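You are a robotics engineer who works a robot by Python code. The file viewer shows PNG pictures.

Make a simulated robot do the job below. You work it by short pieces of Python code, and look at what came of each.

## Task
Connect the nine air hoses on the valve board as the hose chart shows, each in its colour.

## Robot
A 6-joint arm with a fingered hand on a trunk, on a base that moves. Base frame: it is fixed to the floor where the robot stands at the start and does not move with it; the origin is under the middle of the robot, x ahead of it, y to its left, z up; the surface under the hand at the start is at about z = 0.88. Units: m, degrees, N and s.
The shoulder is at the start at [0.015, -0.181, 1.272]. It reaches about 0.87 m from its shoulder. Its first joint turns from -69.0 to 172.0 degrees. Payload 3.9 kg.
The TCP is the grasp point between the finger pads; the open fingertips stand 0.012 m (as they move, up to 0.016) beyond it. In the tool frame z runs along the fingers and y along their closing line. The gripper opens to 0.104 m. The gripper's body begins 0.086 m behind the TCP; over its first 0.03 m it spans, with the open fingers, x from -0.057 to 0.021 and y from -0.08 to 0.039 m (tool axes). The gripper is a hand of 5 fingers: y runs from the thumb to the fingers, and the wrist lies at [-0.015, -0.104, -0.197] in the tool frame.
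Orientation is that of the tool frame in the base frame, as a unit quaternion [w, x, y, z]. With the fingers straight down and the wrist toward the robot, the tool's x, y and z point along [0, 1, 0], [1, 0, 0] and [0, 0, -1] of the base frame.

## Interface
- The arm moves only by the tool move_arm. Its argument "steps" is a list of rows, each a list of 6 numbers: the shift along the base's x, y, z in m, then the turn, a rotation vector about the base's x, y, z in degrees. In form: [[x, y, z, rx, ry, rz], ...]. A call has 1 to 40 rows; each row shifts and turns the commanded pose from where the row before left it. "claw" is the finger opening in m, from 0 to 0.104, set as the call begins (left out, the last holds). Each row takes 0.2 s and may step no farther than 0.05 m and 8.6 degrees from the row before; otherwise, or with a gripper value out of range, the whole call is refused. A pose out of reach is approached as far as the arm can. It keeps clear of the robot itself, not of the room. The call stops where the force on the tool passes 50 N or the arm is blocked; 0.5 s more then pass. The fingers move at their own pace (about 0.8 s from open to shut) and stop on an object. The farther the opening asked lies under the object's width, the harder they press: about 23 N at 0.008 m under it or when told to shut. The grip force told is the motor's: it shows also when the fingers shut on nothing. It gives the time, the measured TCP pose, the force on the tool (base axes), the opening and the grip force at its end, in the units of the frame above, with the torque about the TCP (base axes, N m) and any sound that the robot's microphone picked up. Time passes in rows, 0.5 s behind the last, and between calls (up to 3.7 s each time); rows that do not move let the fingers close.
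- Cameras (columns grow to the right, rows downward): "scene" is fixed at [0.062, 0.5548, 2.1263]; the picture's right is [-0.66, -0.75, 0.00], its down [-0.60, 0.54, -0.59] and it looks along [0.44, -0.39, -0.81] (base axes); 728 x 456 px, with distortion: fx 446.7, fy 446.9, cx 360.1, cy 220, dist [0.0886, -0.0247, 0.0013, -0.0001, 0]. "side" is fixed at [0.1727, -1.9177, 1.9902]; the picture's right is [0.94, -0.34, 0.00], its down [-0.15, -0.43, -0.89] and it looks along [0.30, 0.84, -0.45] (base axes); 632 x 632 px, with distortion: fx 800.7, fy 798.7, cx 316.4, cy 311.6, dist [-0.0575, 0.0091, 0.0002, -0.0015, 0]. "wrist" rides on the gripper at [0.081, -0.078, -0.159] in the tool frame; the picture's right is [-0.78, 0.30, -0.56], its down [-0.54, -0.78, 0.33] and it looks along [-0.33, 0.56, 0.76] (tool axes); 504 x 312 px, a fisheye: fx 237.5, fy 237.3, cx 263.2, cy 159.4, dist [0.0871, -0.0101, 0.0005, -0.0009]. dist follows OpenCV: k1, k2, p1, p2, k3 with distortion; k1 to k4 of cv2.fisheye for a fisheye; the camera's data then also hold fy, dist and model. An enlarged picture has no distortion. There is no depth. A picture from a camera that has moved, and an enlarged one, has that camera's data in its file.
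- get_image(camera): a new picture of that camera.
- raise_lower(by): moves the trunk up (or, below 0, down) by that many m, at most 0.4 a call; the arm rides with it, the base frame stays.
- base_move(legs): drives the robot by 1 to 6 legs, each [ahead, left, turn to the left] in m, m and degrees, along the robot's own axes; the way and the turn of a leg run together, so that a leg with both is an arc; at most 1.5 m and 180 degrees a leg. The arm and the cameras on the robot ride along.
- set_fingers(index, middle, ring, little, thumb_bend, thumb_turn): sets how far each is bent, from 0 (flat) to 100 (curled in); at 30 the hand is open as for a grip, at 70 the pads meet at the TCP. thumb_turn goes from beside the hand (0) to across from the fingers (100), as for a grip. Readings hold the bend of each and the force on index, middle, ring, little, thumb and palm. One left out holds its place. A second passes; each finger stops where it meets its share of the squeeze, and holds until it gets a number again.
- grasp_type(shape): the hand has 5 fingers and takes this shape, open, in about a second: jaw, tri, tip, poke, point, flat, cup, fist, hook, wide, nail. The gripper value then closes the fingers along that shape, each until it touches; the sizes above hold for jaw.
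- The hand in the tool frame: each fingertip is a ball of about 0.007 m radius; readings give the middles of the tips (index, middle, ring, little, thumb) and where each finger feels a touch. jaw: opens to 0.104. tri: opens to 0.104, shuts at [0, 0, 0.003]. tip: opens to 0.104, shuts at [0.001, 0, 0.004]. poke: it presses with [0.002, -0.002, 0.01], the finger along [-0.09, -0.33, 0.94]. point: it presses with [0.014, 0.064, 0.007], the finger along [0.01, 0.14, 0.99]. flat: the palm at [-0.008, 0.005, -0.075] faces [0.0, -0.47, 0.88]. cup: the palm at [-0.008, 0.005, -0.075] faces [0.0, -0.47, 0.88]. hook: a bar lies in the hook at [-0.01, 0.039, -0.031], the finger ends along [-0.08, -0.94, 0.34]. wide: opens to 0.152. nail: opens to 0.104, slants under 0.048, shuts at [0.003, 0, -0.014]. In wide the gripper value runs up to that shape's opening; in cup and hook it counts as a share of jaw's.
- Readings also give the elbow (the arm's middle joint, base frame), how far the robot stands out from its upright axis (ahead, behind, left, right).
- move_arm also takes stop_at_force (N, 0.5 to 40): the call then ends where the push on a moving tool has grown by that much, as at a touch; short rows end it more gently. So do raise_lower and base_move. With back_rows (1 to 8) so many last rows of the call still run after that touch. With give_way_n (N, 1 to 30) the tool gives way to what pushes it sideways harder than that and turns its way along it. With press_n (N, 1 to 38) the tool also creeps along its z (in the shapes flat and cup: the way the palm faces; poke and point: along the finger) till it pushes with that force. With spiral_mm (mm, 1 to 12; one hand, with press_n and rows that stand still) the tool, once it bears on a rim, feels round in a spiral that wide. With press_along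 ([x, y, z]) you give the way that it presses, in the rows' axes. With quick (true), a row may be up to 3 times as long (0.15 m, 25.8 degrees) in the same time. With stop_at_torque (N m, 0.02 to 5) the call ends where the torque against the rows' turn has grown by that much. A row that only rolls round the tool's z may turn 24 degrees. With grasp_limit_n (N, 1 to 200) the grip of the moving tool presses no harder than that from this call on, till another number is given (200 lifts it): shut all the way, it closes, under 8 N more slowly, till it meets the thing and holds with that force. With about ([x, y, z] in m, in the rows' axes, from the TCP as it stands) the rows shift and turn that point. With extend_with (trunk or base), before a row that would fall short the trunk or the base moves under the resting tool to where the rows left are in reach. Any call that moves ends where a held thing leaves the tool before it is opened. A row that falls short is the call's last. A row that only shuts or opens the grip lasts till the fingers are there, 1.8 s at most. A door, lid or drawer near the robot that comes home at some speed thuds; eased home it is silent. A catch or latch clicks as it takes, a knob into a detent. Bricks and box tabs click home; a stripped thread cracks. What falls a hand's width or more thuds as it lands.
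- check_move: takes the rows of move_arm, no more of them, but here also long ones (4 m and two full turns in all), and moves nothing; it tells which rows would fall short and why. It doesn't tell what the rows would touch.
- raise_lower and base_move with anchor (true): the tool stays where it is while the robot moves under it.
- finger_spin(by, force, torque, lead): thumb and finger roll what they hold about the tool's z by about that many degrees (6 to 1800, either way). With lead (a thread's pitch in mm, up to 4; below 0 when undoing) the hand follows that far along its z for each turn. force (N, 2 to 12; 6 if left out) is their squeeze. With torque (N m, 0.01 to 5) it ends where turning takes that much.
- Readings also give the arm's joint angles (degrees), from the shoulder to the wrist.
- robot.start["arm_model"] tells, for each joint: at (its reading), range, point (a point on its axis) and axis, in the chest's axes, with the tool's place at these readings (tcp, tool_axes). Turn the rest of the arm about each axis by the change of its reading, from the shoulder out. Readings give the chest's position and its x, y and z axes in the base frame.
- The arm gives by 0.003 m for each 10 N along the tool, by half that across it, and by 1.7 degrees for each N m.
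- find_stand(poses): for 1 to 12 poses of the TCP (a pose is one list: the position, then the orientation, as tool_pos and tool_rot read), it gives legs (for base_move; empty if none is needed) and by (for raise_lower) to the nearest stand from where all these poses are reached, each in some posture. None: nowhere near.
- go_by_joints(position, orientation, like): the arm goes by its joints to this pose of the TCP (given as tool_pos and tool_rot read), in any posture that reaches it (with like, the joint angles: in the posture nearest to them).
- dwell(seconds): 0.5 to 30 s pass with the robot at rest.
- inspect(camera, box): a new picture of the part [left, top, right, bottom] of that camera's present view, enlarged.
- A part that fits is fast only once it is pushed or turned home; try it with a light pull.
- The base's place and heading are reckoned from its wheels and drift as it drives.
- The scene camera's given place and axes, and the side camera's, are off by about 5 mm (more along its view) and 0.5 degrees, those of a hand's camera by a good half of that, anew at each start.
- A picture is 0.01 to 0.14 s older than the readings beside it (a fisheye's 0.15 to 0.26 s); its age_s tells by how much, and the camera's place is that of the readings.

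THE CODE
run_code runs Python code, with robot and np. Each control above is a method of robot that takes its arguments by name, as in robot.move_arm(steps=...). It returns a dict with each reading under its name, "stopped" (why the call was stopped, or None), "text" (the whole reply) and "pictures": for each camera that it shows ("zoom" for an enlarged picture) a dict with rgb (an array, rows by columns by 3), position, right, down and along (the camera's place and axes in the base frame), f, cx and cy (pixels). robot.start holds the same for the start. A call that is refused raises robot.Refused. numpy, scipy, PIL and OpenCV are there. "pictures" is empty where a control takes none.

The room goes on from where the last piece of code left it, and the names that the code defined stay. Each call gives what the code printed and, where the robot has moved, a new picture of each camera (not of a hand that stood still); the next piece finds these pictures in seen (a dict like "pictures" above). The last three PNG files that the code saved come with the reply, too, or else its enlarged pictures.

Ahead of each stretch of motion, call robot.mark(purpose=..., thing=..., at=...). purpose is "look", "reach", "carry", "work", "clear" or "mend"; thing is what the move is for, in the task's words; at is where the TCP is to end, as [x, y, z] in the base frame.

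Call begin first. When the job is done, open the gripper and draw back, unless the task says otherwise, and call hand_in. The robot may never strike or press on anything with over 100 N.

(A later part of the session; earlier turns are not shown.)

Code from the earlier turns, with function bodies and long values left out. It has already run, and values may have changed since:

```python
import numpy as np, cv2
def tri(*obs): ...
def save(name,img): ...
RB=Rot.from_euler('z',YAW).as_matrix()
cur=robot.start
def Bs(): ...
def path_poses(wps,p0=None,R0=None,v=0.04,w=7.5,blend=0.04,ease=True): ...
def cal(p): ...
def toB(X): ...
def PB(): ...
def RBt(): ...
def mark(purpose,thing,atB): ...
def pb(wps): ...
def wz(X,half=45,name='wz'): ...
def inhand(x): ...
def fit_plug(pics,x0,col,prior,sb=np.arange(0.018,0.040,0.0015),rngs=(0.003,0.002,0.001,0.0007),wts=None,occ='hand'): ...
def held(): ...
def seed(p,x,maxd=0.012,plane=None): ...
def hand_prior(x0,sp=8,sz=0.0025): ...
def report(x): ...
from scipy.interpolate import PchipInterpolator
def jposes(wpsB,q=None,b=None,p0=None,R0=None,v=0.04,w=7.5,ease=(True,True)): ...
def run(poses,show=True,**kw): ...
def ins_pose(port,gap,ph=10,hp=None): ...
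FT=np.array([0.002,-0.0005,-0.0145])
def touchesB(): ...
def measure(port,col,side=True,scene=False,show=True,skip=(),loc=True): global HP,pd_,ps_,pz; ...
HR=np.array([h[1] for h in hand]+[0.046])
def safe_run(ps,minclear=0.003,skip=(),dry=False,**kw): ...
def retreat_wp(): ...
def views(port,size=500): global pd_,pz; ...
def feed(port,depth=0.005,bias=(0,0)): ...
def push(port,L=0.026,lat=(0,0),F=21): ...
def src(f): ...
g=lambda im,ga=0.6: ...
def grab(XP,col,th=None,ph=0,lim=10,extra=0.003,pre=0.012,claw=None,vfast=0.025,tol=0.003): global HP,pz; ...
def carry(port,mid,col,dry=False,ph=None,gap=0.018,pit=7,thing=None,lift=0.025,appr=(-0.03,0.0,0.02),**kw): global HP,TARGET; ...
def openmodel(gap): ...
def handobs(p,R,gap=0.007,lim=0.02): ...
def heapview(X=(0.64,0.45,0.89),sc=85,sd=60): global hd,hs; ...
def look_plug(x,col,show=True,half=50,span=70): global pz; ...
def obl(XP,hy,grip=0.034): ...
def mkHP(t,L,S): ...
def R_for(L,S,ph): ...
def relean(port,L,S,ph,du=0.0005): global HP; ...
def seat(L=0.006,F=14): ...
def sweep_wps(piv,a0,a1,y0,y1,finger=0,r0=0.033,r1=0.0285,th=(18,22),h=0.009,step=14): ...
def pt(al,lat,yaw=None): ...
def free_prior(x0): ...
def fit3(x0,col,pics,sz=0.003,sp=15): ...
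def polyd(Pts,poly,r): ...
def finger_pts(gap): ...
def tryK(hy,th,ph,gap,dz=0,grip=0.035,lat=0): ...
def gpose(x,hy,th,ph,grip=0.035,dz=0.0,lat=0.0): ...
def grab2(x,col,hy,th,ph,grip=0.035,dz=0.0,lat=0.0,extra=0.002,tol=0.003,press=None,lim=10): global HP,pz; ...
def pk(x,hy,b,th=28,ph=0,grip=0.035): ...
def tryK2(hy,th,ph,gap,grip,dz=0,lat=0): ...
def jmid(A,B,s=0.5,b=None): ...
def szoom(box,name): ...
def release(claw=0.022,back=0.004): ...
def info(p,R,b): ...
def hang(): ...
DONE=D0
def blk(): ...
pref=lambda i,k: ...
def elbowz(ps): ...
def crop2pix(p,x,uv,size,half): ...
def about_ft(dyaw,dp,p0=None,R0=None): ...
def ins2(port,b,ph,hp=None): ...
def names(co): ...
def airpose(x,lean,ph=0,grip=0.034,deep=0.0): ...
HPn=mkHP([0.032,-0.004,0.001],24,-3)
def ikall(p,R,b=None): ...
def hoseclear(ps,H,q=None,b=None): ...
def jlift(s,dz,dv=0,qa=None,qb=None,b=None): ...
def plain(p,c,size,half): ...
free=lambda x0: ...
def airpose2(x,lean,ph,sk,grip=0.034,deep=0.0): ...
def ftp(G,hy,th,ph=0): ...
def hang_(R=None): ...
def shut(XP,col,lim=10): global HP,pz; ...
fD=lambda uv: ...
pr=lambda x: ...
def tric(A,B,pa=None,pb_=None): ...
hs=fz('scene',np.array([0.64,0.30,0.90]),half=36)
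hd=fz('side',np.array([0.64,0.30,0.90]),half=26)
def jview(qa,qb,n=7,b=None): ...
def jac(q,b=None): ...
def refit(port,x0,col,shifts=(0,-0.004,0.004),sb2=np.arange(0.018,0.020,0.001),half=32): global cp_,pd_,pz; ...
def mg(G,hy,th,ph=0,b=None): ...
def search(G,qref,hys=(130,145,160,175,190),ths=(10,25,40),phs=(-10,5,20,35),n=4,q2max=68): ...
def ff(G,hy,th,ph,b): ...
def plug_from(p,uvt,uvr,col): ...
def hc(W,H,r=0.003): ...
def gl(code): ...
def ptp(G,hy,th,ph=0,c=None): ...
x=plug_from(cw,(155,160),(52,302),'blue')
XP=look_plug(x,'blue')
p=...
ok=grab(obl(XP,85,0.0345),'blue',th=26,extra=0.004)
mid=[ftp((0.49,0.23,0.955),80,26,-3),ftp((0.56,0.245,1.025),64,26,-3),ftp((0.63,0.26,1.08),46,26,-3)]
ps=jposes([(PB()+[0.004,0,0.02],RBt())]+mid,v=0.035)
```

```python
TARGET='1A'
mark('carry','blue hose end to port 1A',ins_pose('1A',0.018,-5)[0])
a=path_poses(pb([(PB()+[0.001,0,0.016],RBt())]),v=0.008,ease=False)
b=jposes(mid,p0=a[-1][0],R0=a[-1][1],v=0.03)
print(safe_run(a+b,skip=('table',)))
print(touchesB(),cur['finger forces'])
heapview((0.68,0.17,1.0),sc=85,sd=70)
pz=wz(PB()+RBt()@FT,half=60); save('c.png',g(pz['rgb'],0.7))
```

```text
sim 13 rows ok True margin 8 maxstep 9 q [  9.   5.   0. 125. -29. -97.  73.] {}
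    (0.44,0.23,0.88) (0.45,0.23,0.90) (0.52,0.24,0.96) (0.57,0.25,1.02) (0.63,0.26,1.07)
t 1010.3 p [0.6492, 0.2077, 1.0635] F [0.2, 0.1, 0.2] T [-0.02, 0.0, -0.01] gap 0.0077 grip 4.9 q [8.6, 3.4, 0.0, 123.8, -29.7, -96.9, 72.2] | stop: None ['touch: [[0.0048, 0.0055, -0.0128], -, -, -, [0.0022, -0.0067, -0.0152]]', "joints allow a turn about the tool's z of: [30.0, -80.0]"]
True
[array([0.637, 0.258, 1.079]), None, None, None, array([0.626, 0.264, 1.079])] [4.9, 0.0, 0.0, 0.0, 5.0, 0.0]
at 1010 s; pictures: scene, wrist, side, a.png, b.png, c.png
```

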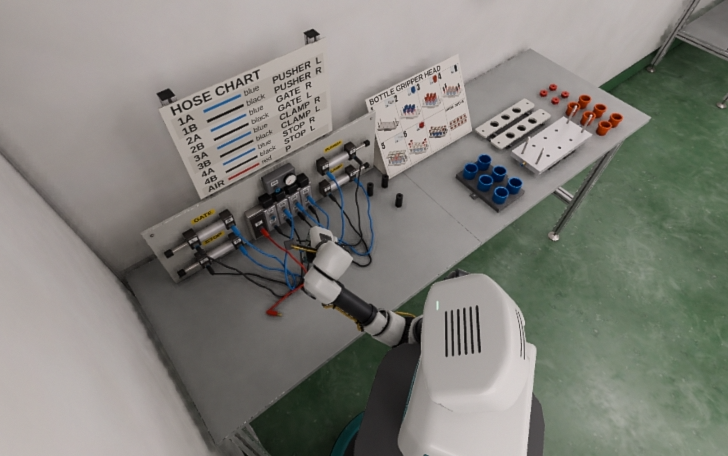

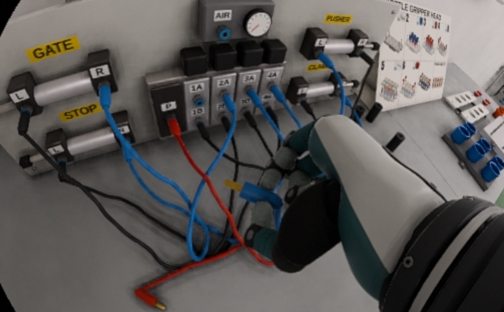

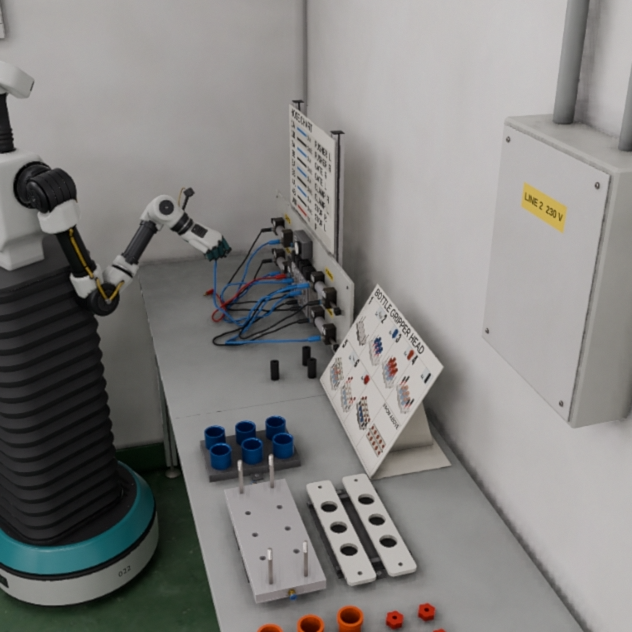

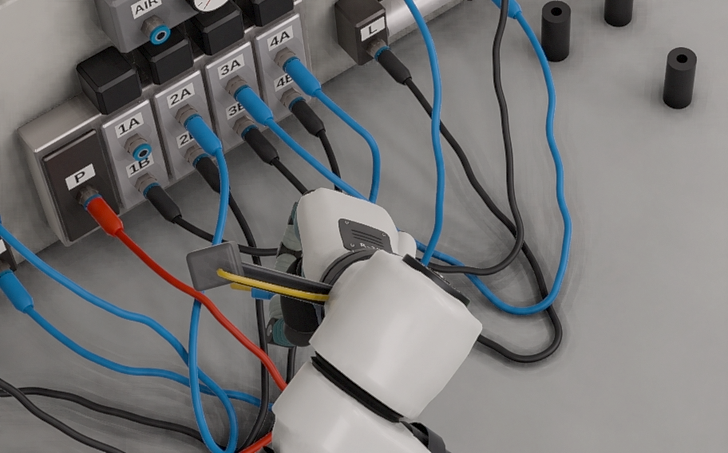

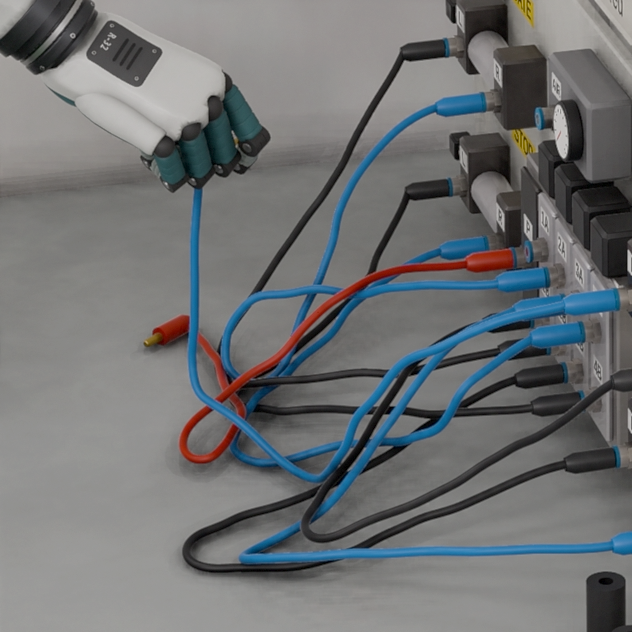

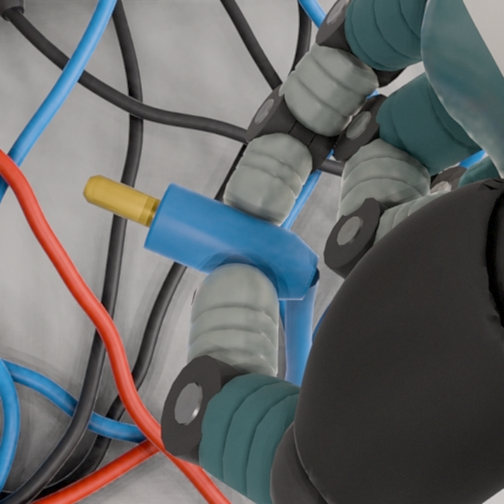

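```python
x0=held(); x1,ok=seed(cal(pz),x0); x1,n=fit_plug([cal(pz)],x1,'blue',hand_prior(x0,3),rngs=(0.002,0.001)); report(x1); HP=inhand(x1)
for ph in (-10,-5,0):
    p,R=ins_pose('1A',-0.018,ph); print(ph,ikall(p,R),handobs(p,R),hang_(R))
carry('1A',[ftp((0.71,0.257,1.085),24,26,-4)],'blue',pit=0,ph=-6,lift=0,appr=(-0.025,0,0.025),dry=True)
```

```text
in hand: tip [0.03  0.002 0.005] lean 27.0 skew 3.7 grip@31.8 mm, axis beyond contacts 4.7 mm, lateral 0.1
-10 [([47, 7, 0, 39, -49, -85, 126], 30, 80)] {'ports': (18, 18), 'plugs': (12, 20)} [  3.8  26.4 -10. ]
-5 [([45, 8, 0, 44, -43, -85, 124], 30, 77)] {'ports': (16, 18), 'plugs': (9, 20)} [ 3.8 26.7 -5. ]
0 [([44, 9, 0, 49, -38, -86, 124], 29, 75)] {'ports': (14, 18), 'plugs': (6, 20)} [ 3.7 27.   0. ]
final q [ 46.   7.   0.  42. -45. -85. 125.]
  sim 9 rows ok True margin 15 maxstep 10 q [ 38.   6.   0.  57. -45. -91. 121.] {'valve': (0.057, 8, 18), 'ports': (0.045, 8, 18), 'plugs': (0.019, 8, 18)}
    (0.70,0.26,1.08) (0.75,0.25,1.04) (0.79,0.25,0.98)
NOT RUN True {} every row is in reach
at 1010 s; pictures: scene, wrist, side
```

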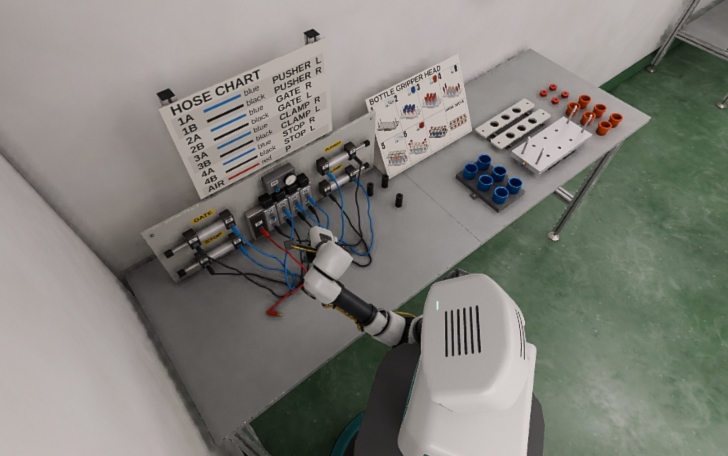

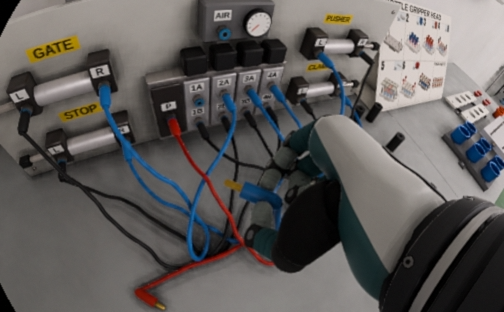

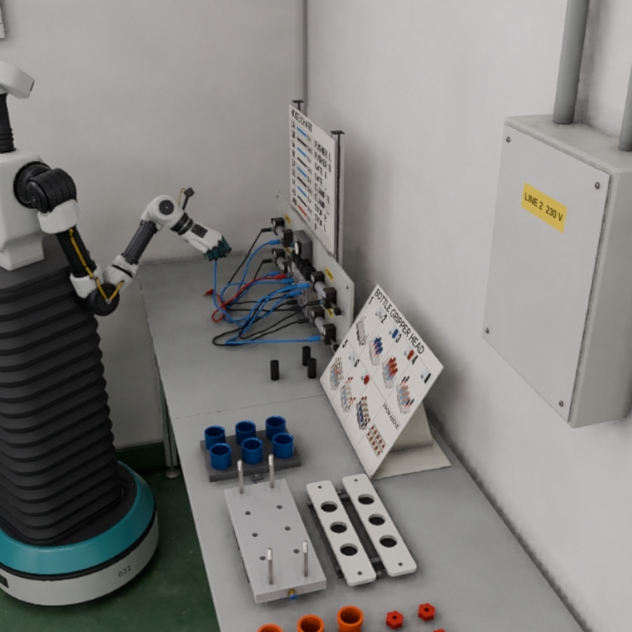

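```python
ok=carry('1A',[ftp((0.71,0.257,1.085),24,26,-4)],'blue',pit=0,ph=-8,lift=0,gap=0.02,appr=(-0.025,0,0.025))
if ok:
    print(touchesB(),cur['finger forces'])
    x2=measure('1A','blue')
```

```text
final q [ 47.   7.   0.  39. -47. -84. 126.]
  sim 9 rows ok True margin 15 maxstep 10 q [ 38.   5.   0.  56. -47. -91. 121.] {'valve': (0.059, 8, 18), 'ports': (0.048, 8, 18), 'plugs': (0.021, 8, 18)}
    (0.70,0.26,1.08) (0.75,0.25,1.04) (0.79,0.25,0.98)
t 1013.2 p [0.8028, 0.1835, 0.9789] F [0.2, 0.6, -0.3] T [0.04, 0.0, -0.01] gap 0.0076 grip 4.5 q [37.6, 4.8, 0.0, 55.0, -47.8, -91.2, 122.1] | stop: None ['touch: [[0.0037, 0.0048, -0.0125], -, -, -, [0.0018, -0.0082, -0.0147]]', "joints allow a turn about the tool's z of: [50.0, -280.0]"]
[array([0.788, 0.248, 0.994]), None, None, None, array([0.784, 0.261, 0.993])] [5.1, 0.0, 0.1, 0.0, 5.2, 0.0]
loc shift [-0.1  4.2  0.7] -0.0 [('1A', np.float64(0.1)), ('AIR', np.float64(0.1)), ('1A', np.float64(0.1))]
tri [0.7 1.3 2.4] 1.1
in hand: tip [ 0.033 -0.002  0.002] lean 23.2 skew 1.1 grip@34.0 mm, axis beyond contacts 2.3 mm, lateral -0.7
tip-port mm [-20.    6.6   3.9] yaw 2.9 pitch 3.5 [47, 27]
at 1013 s; pictures: scene, wrist, side, o1.png
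```

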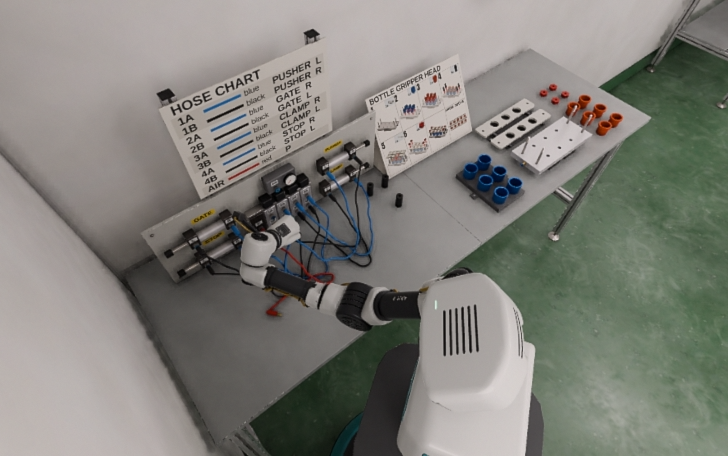

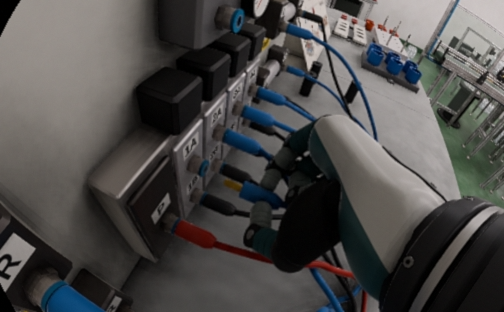

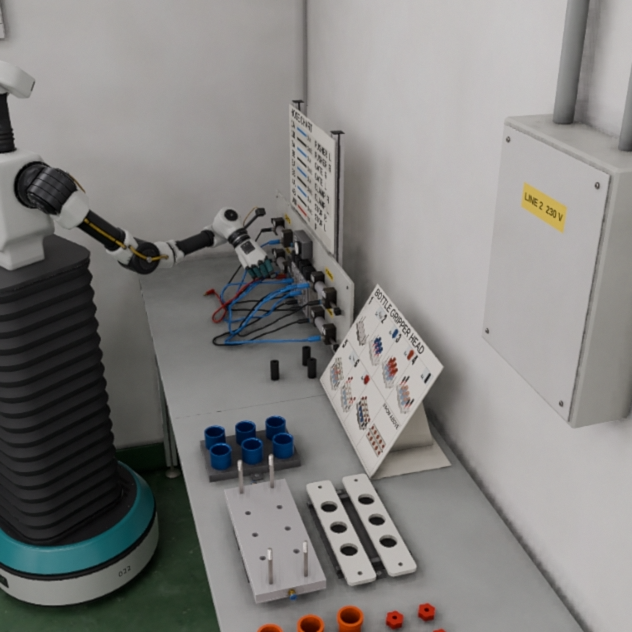

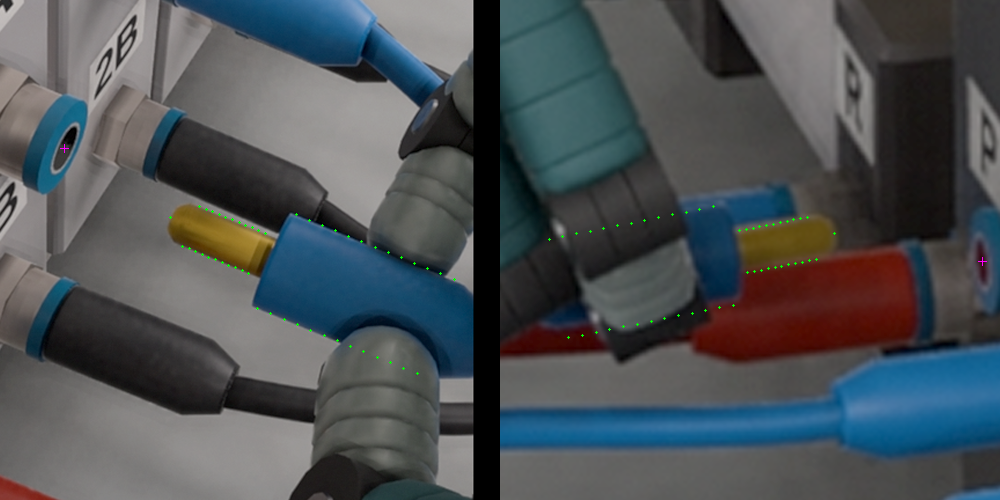

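```python
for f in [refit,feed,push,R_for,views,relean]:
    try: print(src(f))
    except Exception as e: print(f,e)
port='1A'; col='blue'; ph=-8
pf,Rf=ins_pose(port,-0.018,ph); print(ikall(pf,Rf),handobs(pf,Rf))
mark('work','blue hose end into port 1A',pf)
p_,R_=ins_pose(port,0.003,ph)
ps=path_poses(pb([(p_,R_)]),v=0.006,w=2.5,ease=False); run(ps+ps[-1:])
x6=refit(port,held(),col,sb2=np.arange(0.018,0.026,0.001))
```

```text
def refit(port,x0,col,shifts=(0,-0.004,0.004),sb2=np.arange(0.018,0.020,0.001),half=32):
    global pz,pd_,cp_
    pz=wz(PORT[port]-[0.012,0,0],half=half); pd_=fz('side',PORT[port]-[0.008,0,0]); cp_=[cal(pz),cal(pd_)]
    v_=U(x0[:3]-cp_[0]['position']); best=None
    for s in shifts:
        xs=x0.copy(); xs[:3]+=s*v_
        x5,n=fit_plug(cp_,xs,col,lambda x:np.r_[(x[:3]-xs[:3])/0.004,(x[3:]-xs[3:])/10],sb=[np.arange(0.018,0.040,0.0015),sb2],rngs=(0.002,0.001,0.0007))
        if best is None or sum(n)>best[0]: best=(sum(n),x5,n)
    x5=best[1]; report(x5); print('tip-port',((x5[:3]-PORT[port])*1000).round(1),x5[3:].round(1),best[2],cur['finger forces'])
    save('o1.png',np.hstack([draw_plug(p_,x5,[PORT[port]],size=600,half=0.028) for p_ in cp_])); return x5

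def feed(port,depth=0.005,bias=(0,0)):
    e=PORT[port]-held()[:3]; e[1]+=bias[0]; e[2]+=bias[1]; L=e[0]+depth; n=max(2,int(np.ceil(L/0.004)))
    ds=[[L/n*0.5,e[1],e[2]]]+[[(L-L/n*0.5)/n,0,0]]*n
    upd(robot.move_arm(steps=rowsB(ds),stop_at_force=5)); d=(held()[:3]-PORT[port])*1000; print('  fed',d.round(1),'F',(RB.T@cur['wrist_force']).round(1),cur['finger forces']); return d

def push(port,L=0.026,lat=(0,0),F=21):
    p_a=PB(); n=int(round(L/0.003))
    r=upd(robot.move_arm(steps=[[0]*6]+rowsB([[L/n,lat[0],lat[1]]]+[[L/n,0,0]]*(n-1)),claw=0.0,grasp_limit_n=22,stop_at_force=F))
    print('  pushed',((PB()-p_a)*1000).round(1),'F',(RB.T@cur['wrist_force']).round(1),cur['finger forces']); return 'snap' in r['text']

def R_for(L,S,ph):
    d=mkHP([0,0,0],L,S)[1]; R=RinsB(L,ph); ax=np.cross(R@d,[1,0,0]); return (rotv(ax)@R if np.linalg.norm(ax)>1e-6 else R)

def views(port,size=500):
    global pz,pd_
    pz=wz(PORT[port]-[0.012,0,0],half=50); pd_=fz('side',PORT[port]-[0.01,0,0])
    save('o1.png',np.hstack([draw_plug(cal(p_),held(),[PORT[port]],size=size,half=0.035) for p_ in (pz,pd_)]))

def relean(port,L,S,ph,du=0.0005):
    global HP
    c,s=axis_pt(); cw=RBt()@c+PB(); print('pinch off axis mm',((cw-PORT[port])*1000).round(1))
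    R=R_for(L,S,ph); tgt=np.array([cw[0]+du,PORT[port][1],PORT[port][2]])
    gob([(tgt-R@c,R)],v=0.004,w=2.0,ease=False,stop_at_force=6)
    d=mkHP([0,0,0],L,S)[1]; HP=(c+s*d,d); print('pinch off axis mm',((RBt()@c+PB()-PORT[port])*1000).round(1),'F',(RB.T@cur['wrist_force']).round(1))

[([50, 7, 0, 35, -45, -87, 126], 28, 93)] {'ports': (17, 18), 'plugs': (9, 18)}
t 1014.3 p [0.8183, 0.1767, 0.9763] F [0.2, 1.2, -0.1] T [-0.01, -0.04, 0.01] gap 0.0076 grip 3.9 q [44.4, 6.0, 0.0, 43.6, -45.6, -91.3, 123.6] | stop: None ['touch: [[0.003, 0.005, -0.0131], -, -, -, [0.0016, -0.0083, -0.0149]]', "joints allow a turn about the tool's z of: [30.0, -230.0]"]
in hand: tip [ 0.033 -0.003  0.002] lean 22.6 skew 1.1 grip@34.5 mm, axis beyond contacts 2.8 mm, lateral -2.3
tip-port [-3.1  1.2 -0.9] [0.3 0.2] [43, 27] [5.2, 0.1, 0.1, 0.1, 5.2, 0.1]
at 1014 s; pictures: scene, wrist, side, o1.png
```

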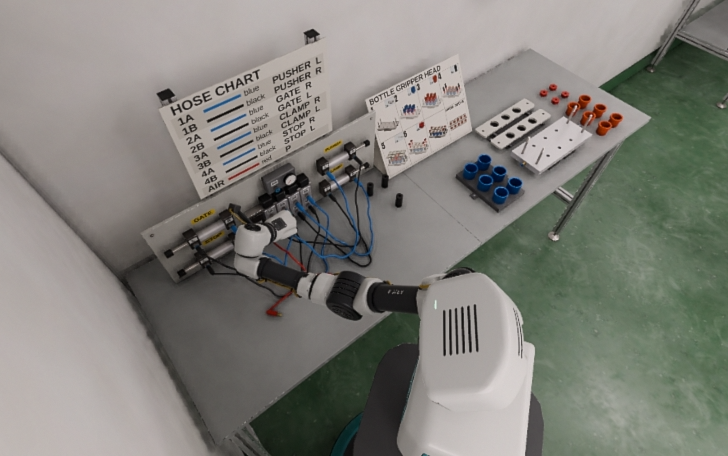

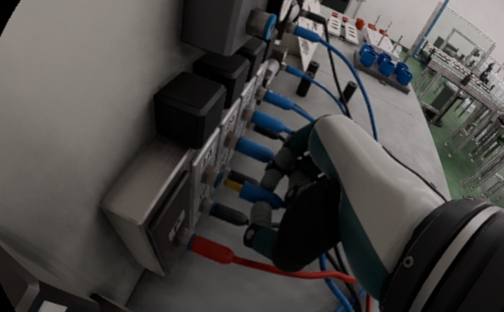

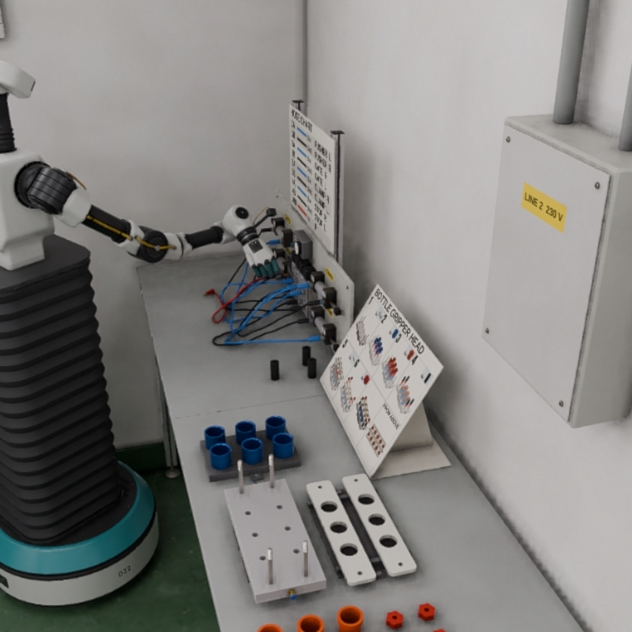

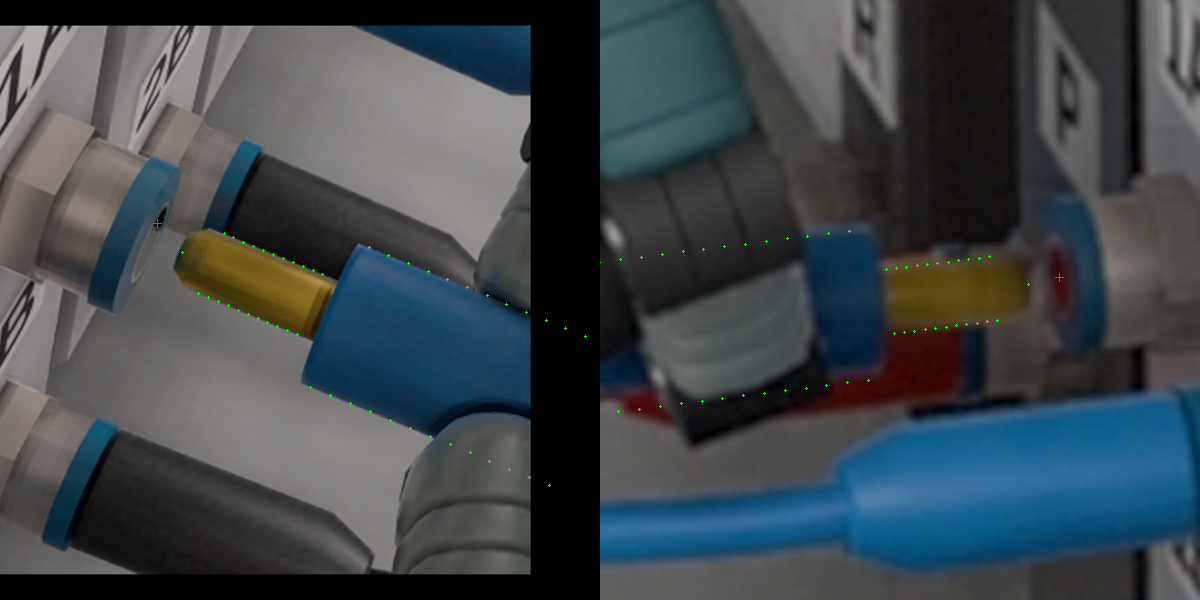

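```python
HP=inhand(x6); d=feed(port,depth=0.006,bias=(0.001,-0.0007)); views(port)
```

```text
t 1015.6 p [0.8275, 0.1767, 0.9776] F [-2.6, 0.9, -0.1] T [-0.01, -0.02, 0.02] gap 0.0076 grip 7.5 q [46.7, 6.4, 0.0, 39.4, -45.5, -89.6, 124.8] | stop: None ['touch: [[0.0048, 0.0055, -0.0137], -, -, -, [0.0017, -0.0079, -0.0154]]', "joints allow a turn about the tool's z of: [20.0, -220.0]"]
  fed [6.1 2.1 0.4] F [-2.7  0.7 -0.1] [5.2, 0.0, 0.1, 0.0, 5.5, 0.0]
at 1016 s; pictures: scene, wrist, side, o1.png
```

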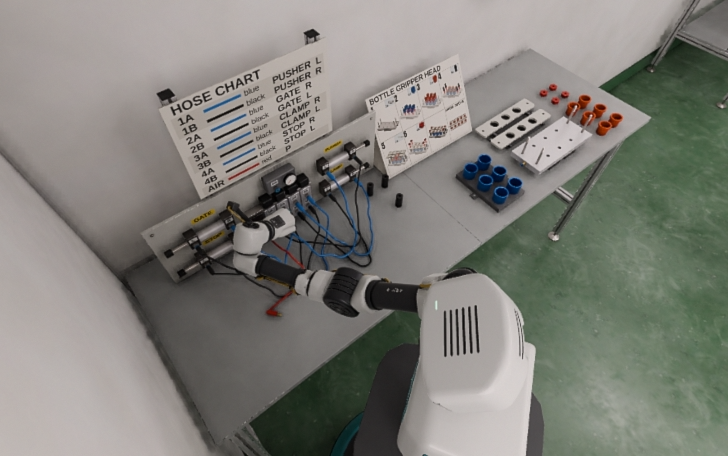

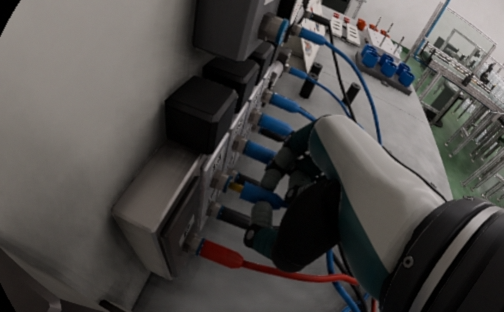

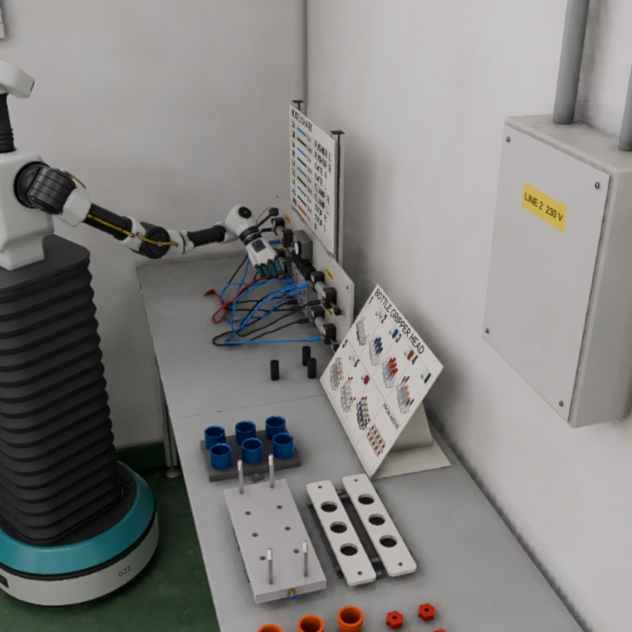

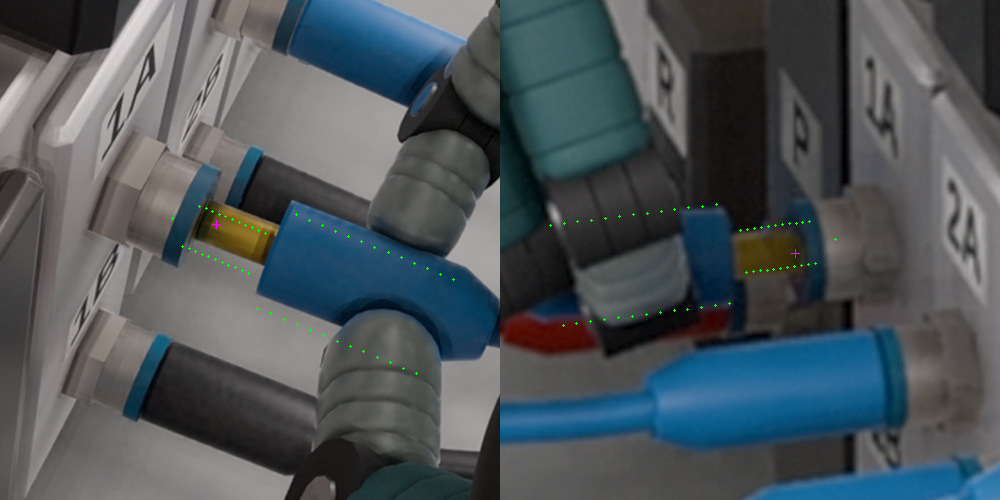

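```python
s=push(port,0.021,lat=(-0.0012,-0.0003),F=25); print(s); views(port)
```

```text
t 1017.7 p [0.8417, 0.1741, 0.9757] F [-19.4, 3.8, -0.2] T [-0.07, -0.3, -0.03] gap 0.007 grip 22.0 q [52.2, 7.1, 0.0, 28.0, -45.8, -85.2, 128.3] | stop: None ['touch: [[0.0039, 0.0055, -0.0129], -, -, -, [0.0008, -0.0071, -0.0146]]', "joints allow a turn about the tool's z of: [0.0, -200.0]", 'heard: snap']
  pushed [14.4 -1.4 -1.9] F [-19.6   2.2  -0.2] [20.6, 0.0, 0.0, 0.0, 22.4, 0.0]
True
at 1018 s; pictures: scene, wrist, side, o1.png
```

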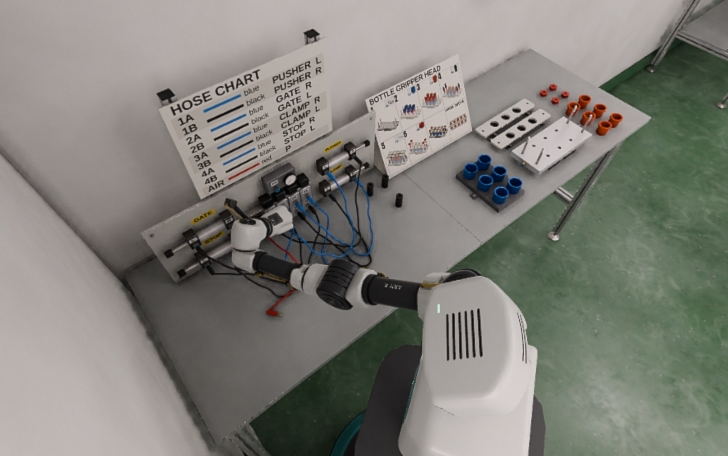

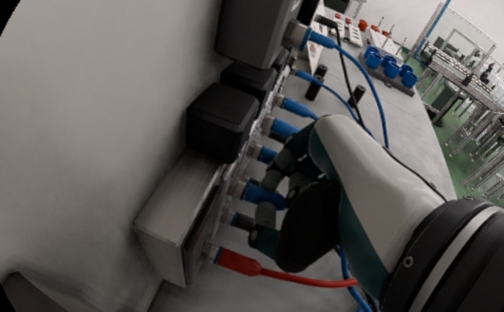

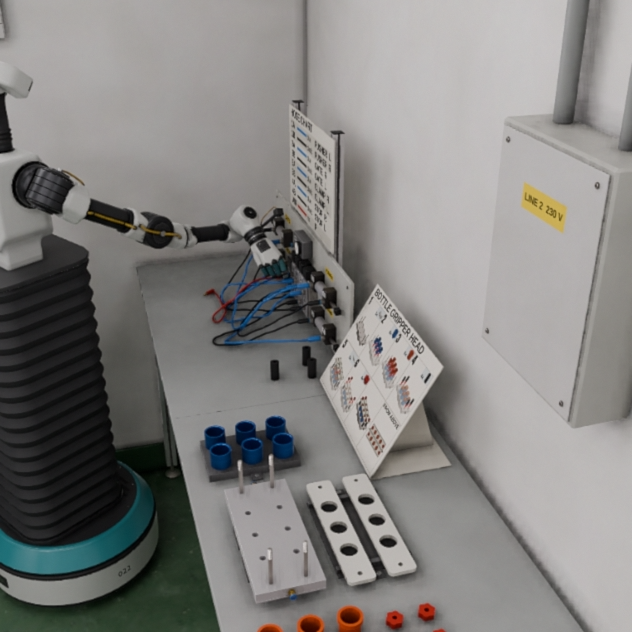

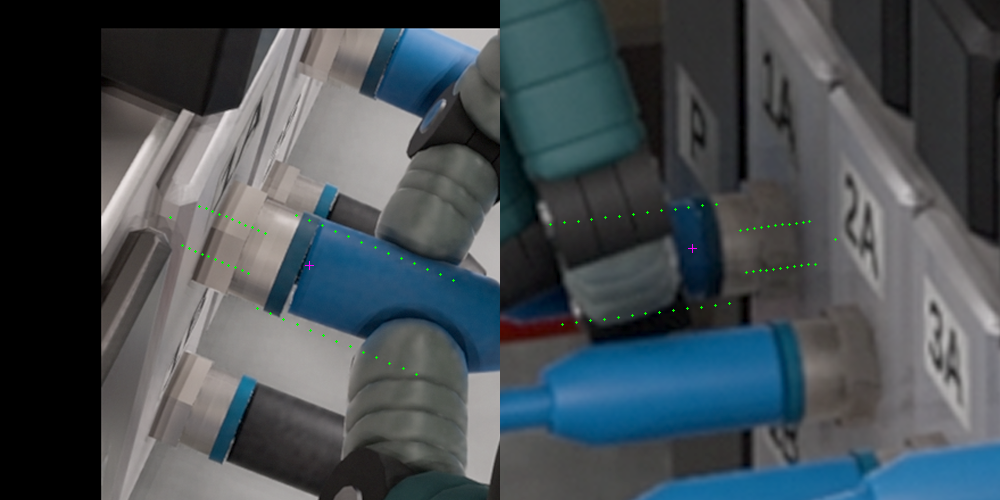

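```python
DONE.add(port); TARGET=None; release(0.02,back=0.008)
print(safe_run(path_poses(pb(retreat_wp()),v=0.015,w=6),skip=('plugs',)))
print(len(DONE),PB()+RBt()@FT)
heapview((0.66,0.30,0.92),sc=75,sd=60)
```

```text
t 1018.4 p [0.8429, 0.1737, 0.9775] F [-0.1, 0.9, 0.6] T [-0.02, -0.01, -0.02] gap 0.0187 grip 0.0 q [50.5, 7.0, 0.0, 31.9, -45.7, -86.6, 127.1] | stop: None ['touch: [[-0.0001, 0.0378, -0.0132], -, -, -, -]', "joints allow a turn about the tool's z of: [10.0, -210.0]"]
  sim 5 rows ok True margin 17 maxstep 6 q [ 43.   6.   0.  56. -46. -98. 117.] {'board': (0.029, 0, 28), 'chart': (0.028, 0, 28), 'valve': (0.023, 0, 18), 'reg': (0.036, 0, 5), 'ports': (0.02, 0, 18)}
    (0.82,0.25,1.00) (0.79,0.25,1.02)
t 1020.0 p [0.8014, 0.1818, 1.0167] F [-0.2, 0.5, -0.6] T [0.02, -0.02, -0.02] gap 0.0206 grip 0.0 q [41.8, 5.2, 0.0, 55.8, -46.7, -98.6, 117.4] | stop: None ["joints allow a turn about the tool's z of: [50.0, -280.0]"]
True
17 [0.785 0.256 1.033]
at 1020 s; pictures: scene, wrist, side, a.png, b.png
```

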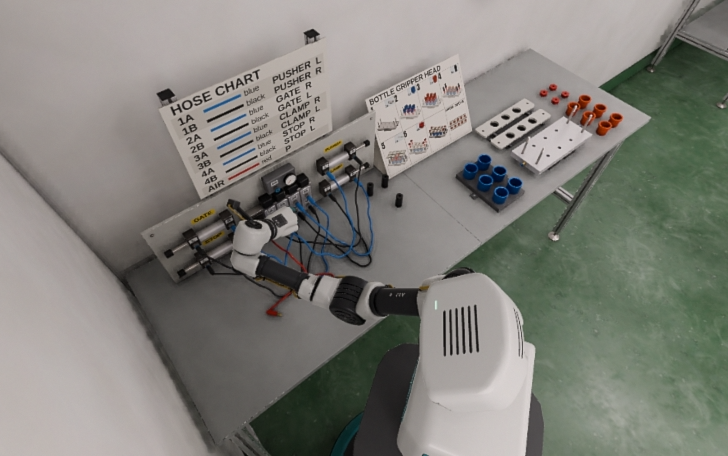

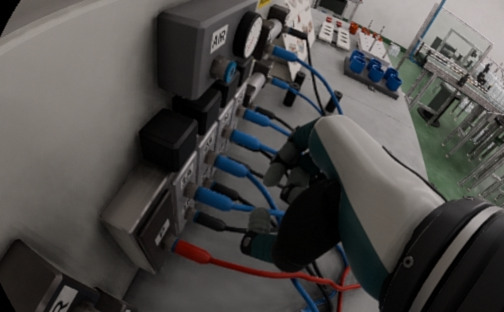

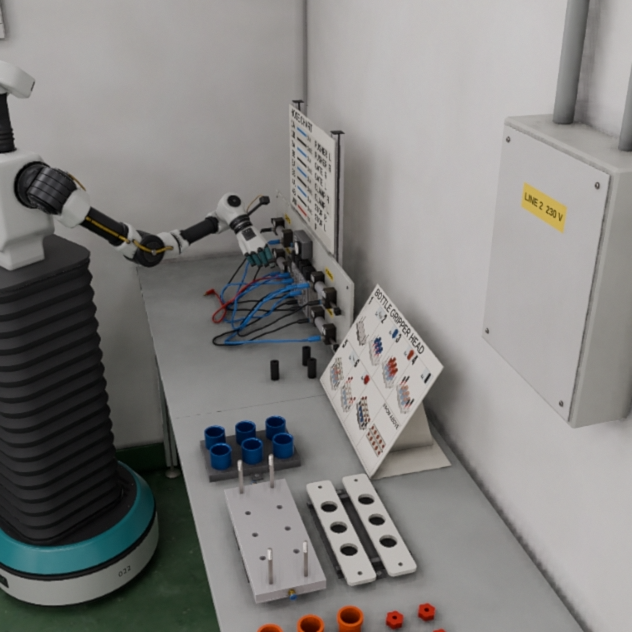

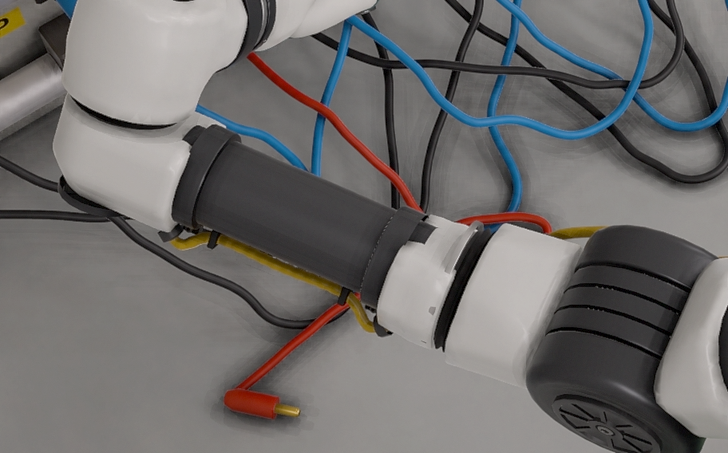

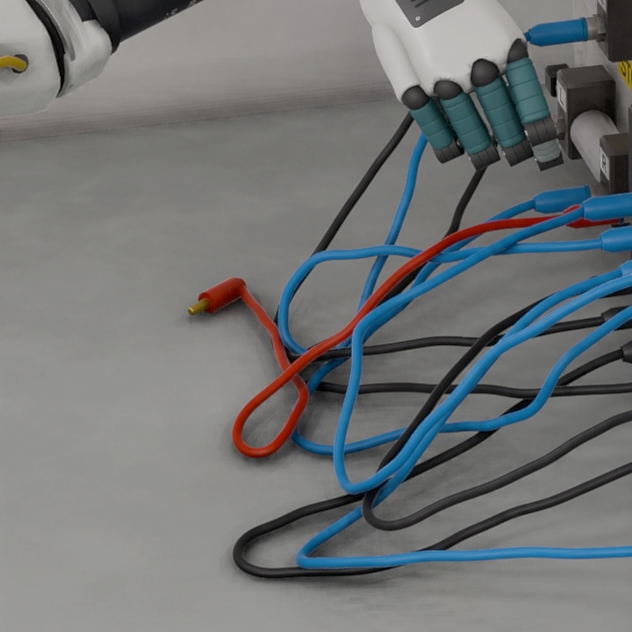

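```python
cs,cd=cal(hs),cal(hd)
xr=plug_from(cs,(299,412),(227,399),'red'); print(xr)
print('tip',tri((cs,(299,412)),(cd,(190,311))),'J',tri((cs,(230,397)),(cd,(240,285))))
print(tric([(238,390),(270,365),(300,338),(340,308)],[(242,290),(255,308),(268,325),(277,340),(283,362),(298,382)]).round(3))
print('black',tric([(0,158),(60,185),(130,230),(180,262),(230,285),(270,318),(300,325)],[(485,168),(470,195),(455,228),(430,265),(400,292),(370,315),(330,345),(300,358),(285,345)]).round(3))
print('black2',tric([(0,215),(50,216),(105,218)],[(412,118),(385,150),(355,190),(330,230),(310,265),(285,300),(278,325)]).round(3))
for hy in (170,185,195,205): print(hy,[pk(xr,hy,Bs(),th=th,grip=0.031) for th in (20,24)], ikall(*gpose(xr,hy,22,0,0.031)))
for ph in (-15,-10,-5,0):
    for L in (21,25):
        hp=mkHP([0.033,-0.002,0.002],L,1); p,R=ins_pose('AIR',-0.018,ph,hp=hp); p2,R2=ins_pose('AIR',0.02,ph,hp=hp); print(ph,L,ikall(p,R),ikall(p2,R2),handobs(p,R))
```

```text
[   0.596    0.394    0.889 -141.445    0.016]
tip (array([0.597, 0.394, 0.889]), np.float64(0.0002155298823934951)) J (array([0.632, 0.422, 0.888]), np.float64(0.0006581269870620255))
[[0.632 0.415 0.888 0.   ]
 [0.629 0.392 0.899 0.   ]
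 [0.636 0.367 0.891 0.   ]
 [0.64  0.336 0.888 0.   ]]
black [[0.81  0.456 0.943 0.018]
 [0.792 0.436 0.942 0.001]
 [0.76  0.414 0.904 0.   ]
 [0.731 0.398 0.886 0.   ]
 [0.702 0.38  0.877 0.   ]
 [0.673 0.371 0.864 0.   ]
 [0.657 0.358 0.866 0.   ]]
black2 [[0.764 0.477 0.969 0.012]
 [0.753 0.455 0.974 0.003]
 [0.735 0.429 0.973 0.   ]]
170 [(27, 44, 73), (26, 51, 68)] [([29, 14, 0, 70, 54, -89, -42], 26, 48)]
185 [(19, 58, 60), (18, 69, 53)] [([37, 12, 0, 56, 52, -96, -58], 19, 63)]
195 [(16, 73, 49), (16, 91, 38)] [([45, 10, 0, 44, 48, -99, -69], 16, 81)]
205 [(15, 98, 33), None] []
-15 21 [([52, 10, 0, 48, -50, -99, 109], 16, 108)] [([45, 9, 0, 62, -51, -105, 105], 10, 79)] {'reg': (11, 18)}
-15 25 [([49, 10, 0, 52, -51, -97, 111], 18, 97)] [([42, 9, 0, 65, -52, -102, 107], 13, 70)] {'reg': (12, 18)}
-10 21 [([52, 11, 0, 51, -45, -100, 109], 15, 109)] [([45, 10, 0, 65, -45, -106, 105], 9, 81)] {'reg': (11, 18)}
-10 25 [([49, 11, 0, 55, -45, -98, 111], 17, 98)] [([42, 10, 0, 68, -46, -104, 107], 11, 72)] {'reg': (12, 18)}
-5 21 [([51, 13, 0, 55, -39, -101, 109], 14, 110)] [([44, 12, 0, 68, -40, -107, 106], 8, 84)] {'reg': (11, 18)}
-5 25 [([48, 12, 0, 58, -40, -99, 111], 16, 99)] [([42, 11, 0, 71, -41, -105, 108], 10, 75)] {'reg': (12, 18)}
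0 21 [([51, 14, 0, 58, -34, -102, 109], 13, 111)] [([44, 13, 0, 71, -34, -109, 107], 6, 87)] {'reg': (11, 18)}
0 25 [([48, 14, 0, 61, -35, -101, 111], 14, 101)] [([41, 13, 0, 74, -35, -106, 109], 9, 78)] {'reg': (11, 18)}
at 1020 s; pictures: none, as the robot has not moved
```

```python
C0=np.array([0.617,0.410,0.889])
for G_,hy in [((0.69,0.27,1.06),35),((0.63,0.31,1.05),80),((0.60,0.36,1.0),130),((0.605,0.40,0.95),172),(C0+[0,0,0.026],185)]:
    print(G_,hy,ikall(*ftp(G_,hy,22,0)))
w=[ftp((0.69,0.27,1.06),35,24,-4),ftp((0.63,0.31,1.045),80,22,0),ftp((0.60,0.36,0.995),130,22,0),ftp((0.605,0.40,0.945),172,22,0),ftp(C0+[0,0,0.026],185,22,0)]
ps=jposes(w); safe_run(ps,skip=('table',),dry=True)
print([ (toB(p_)+RB.T@R_@FT).round(3).tolist() for p_,R_ in ps])
```

```text
(0.69, 0.27, 1.06) 35 [([20, 7, 0, 106, -30, -100, 82], 15, 0)]
(0.63, 0.31, 1.05) 80 [([6, 15, 0, 125, 2, -89, 55], 19, 35)]
(0.6, 0.36, 1.0) 130 [([6, 26, 0, 117, 44, -78, 15], 27, 82)]
(0.605, 0.4, 0.95) 172 [([26, 17, 0, 86, 58, -97, -33], 18, 56)]
[0.617 0.41  0.915] 185 [([35, 13, 0, 65, 54, -100, -53], 15, 61)]
  sim 27 rows ok True margin 15 maxstep 11 q [  35.   13.    0.   65.   54. -100.  -53.] {'plugs': (0.054, 0, 18)}
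    (0.75,0.26,1.03) (0.69,0.27,1.04) (0.65,0.29,1.04) (0.63,0.32,1.03) (0.62,0.35,1.02) (0.60,0.36,0.99) (0.59,0.37,0.95) (0.60,0.40,0.93) (0.61,0.41,0.90)
NOT RUN True {} every row is in reach
[[0.778, 0.259, 1.035], [0.762, 0.263, 1.041], [0.743, 0.265, 1.049], [0.721, 0.266, 1.056], [0.7, 0.268, 1.061], [0.683, 0.272, 1.059], [0.67, 0.275, 1.055], [0.658, 0.279, 1.053], [0.649, 0.285, 1.051], [0.64, 0.292, 1.05], [0.634, 0.302, 1.047], [0.629, 0.312, 1.044], [0.626, 0.323, 1.041], [0.623, 0.333, 1.036], [0.619, 0.341, 1.031], [0.615, 0.349, 1.024], [0.61, 0.355, 1.016], [0.604, 0.359, 1.005], [0.598, 0.36, 0.99], [0.595, 0.364, 0.977], [0.594, 0.37, 0.967], [0.596, 0.378, 0.96], [0.598, 0.387, 0.954], [0.602, 0.395, 0.949], [0.609, 0.403, 0.939], [0.616, 0.408, 0.923], [0.617, 0.41, 0.915]]
at 1020 s; pictures: scene, wrist, side
```

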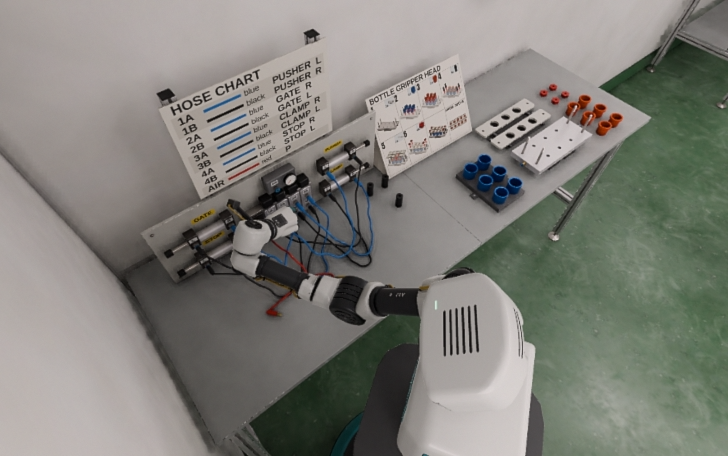

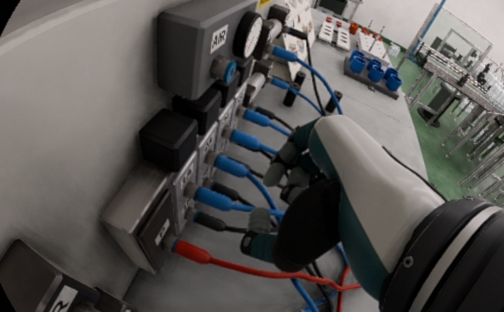

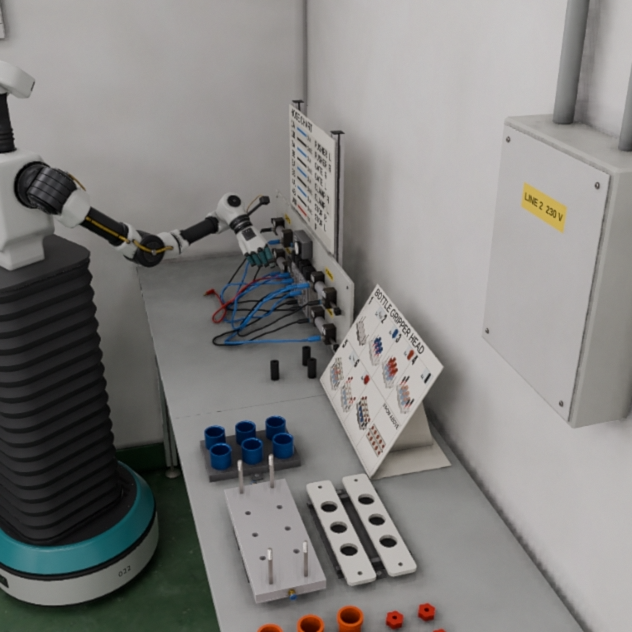

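```python
heapview((0.54,0.24,0.92),sc=70,sd=55); cs,cd=cal(hs),cal(hd)
arch=tric([(110,8),(105,60),(106,110),(115,160),(135,195),(150,203),(161,185),(157,150),(135,115),(100,80),(60,42),(0,17)],[(632,172),(560,171),(525,180),(497,210),(487,245),(497,272),(515,280),(555,265),(575,235),(590,190),(608,140),(620,100),(632,60)])
blk=tric([(0,188),(35,208),(65,235),(110,238)],[(630,10),(590,70),(560,115),(525,170),(495,215),(480,250),(485,275)])
print(arch.round(3)); print(blk.round(3))
def dens3(A,n=60):
    s=np.r_[0,np.cumsum(np.linalg.norm(np.diff(A[:,:3],axis=0),axis=1)+1e-6)]; return PchipInterpolator(s,A[:,:3])(np.linspace(0,s[-1],n))
H=openmodel(0.024)
for G_,hy,th in [(C0,185,22),(C0+[0,0.011,0],185,22),(C0,175,22),(C0,185,16),((0.605,0.40,0.945),172,22),((0.60,0.36,0.995),130,22)]:
    p,R=ftp(G_,hy,th,0); W=H@R.T+p
    out=[]
    for A in (arch,blk):
        D=np.linalg.norm(W[:,None]-dens3(A)[None],axis=2).min(1)-HR-0.003; out.append((round(D.min()*1000),int(D.argmin()),W[D.argmin()].round(3)))
    print(np.round(G_,3),hy,th,out)
```

```text
[[0.722 0.286 0.964 0.006]
 [0.707 0.305 0.954 0.   ]
 [0.681 0.321 0.95  0.   ]
 [0.658 0.332 0.936 0.   ]
 [0.644 0.331 0.912 0.   ]
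 [0.644 0.323 0.894 0.001]
 [0.649 0.312 0.895 0.   ]
 [0.667 0.302 0.899 0.   ]
 [0.686 0.303 0.917 0.   ]
 [0.701 0.313 0.947 0.   ]
 [0.717 0.324 0.981 0.   ]
 [0.734 0.346 1.001 0.005]]
[[0.685 0.393 0.932 0.   ]
 [0.67  0.381 0.917 0.   ]
 [0.654 0.374 0.9   0.   ]
 [0.643 0.353 0.886 0.   ]]
[0.617 0.41  0.889] 185 22 [(3, 0, array([0.689, 0.348, 1.007])), (8, 10, array([0.69 , 0.412, 0.952]))]
[0.617 0.421 0.889] 185 22 [(8, 0, array([0.689, 0.359, 1.007])), (13, 14, array([0.63, 0.38, 0.91]))]
[0.617 0.41  0.889] 175 22 [(11, 0, array([0.677, 0.337, 1.007])), (1, 10, array([0.689, 0.399, 0.952]))]
[0.617 0.41  0.889] 185 16 [(17, 0, array([0.676, 0.347, 1.014])), (13, 15, array([0.623, 0.369, 0.896]))]
[0.605 0.4   0.945] 172 22 [(40, 9, array([0.677, 0.36 , 1.019])), (27, 27, array([0.655, 0.396, 0.958]))]
[0.6   0.36  0.995] 130 22 [(54, 26, array([0.651, 0.331, 1.009])), (83, 18, array([0.626, 0.381, 1.004]))]
at 1020 s; pictures: a.png, b.png
```

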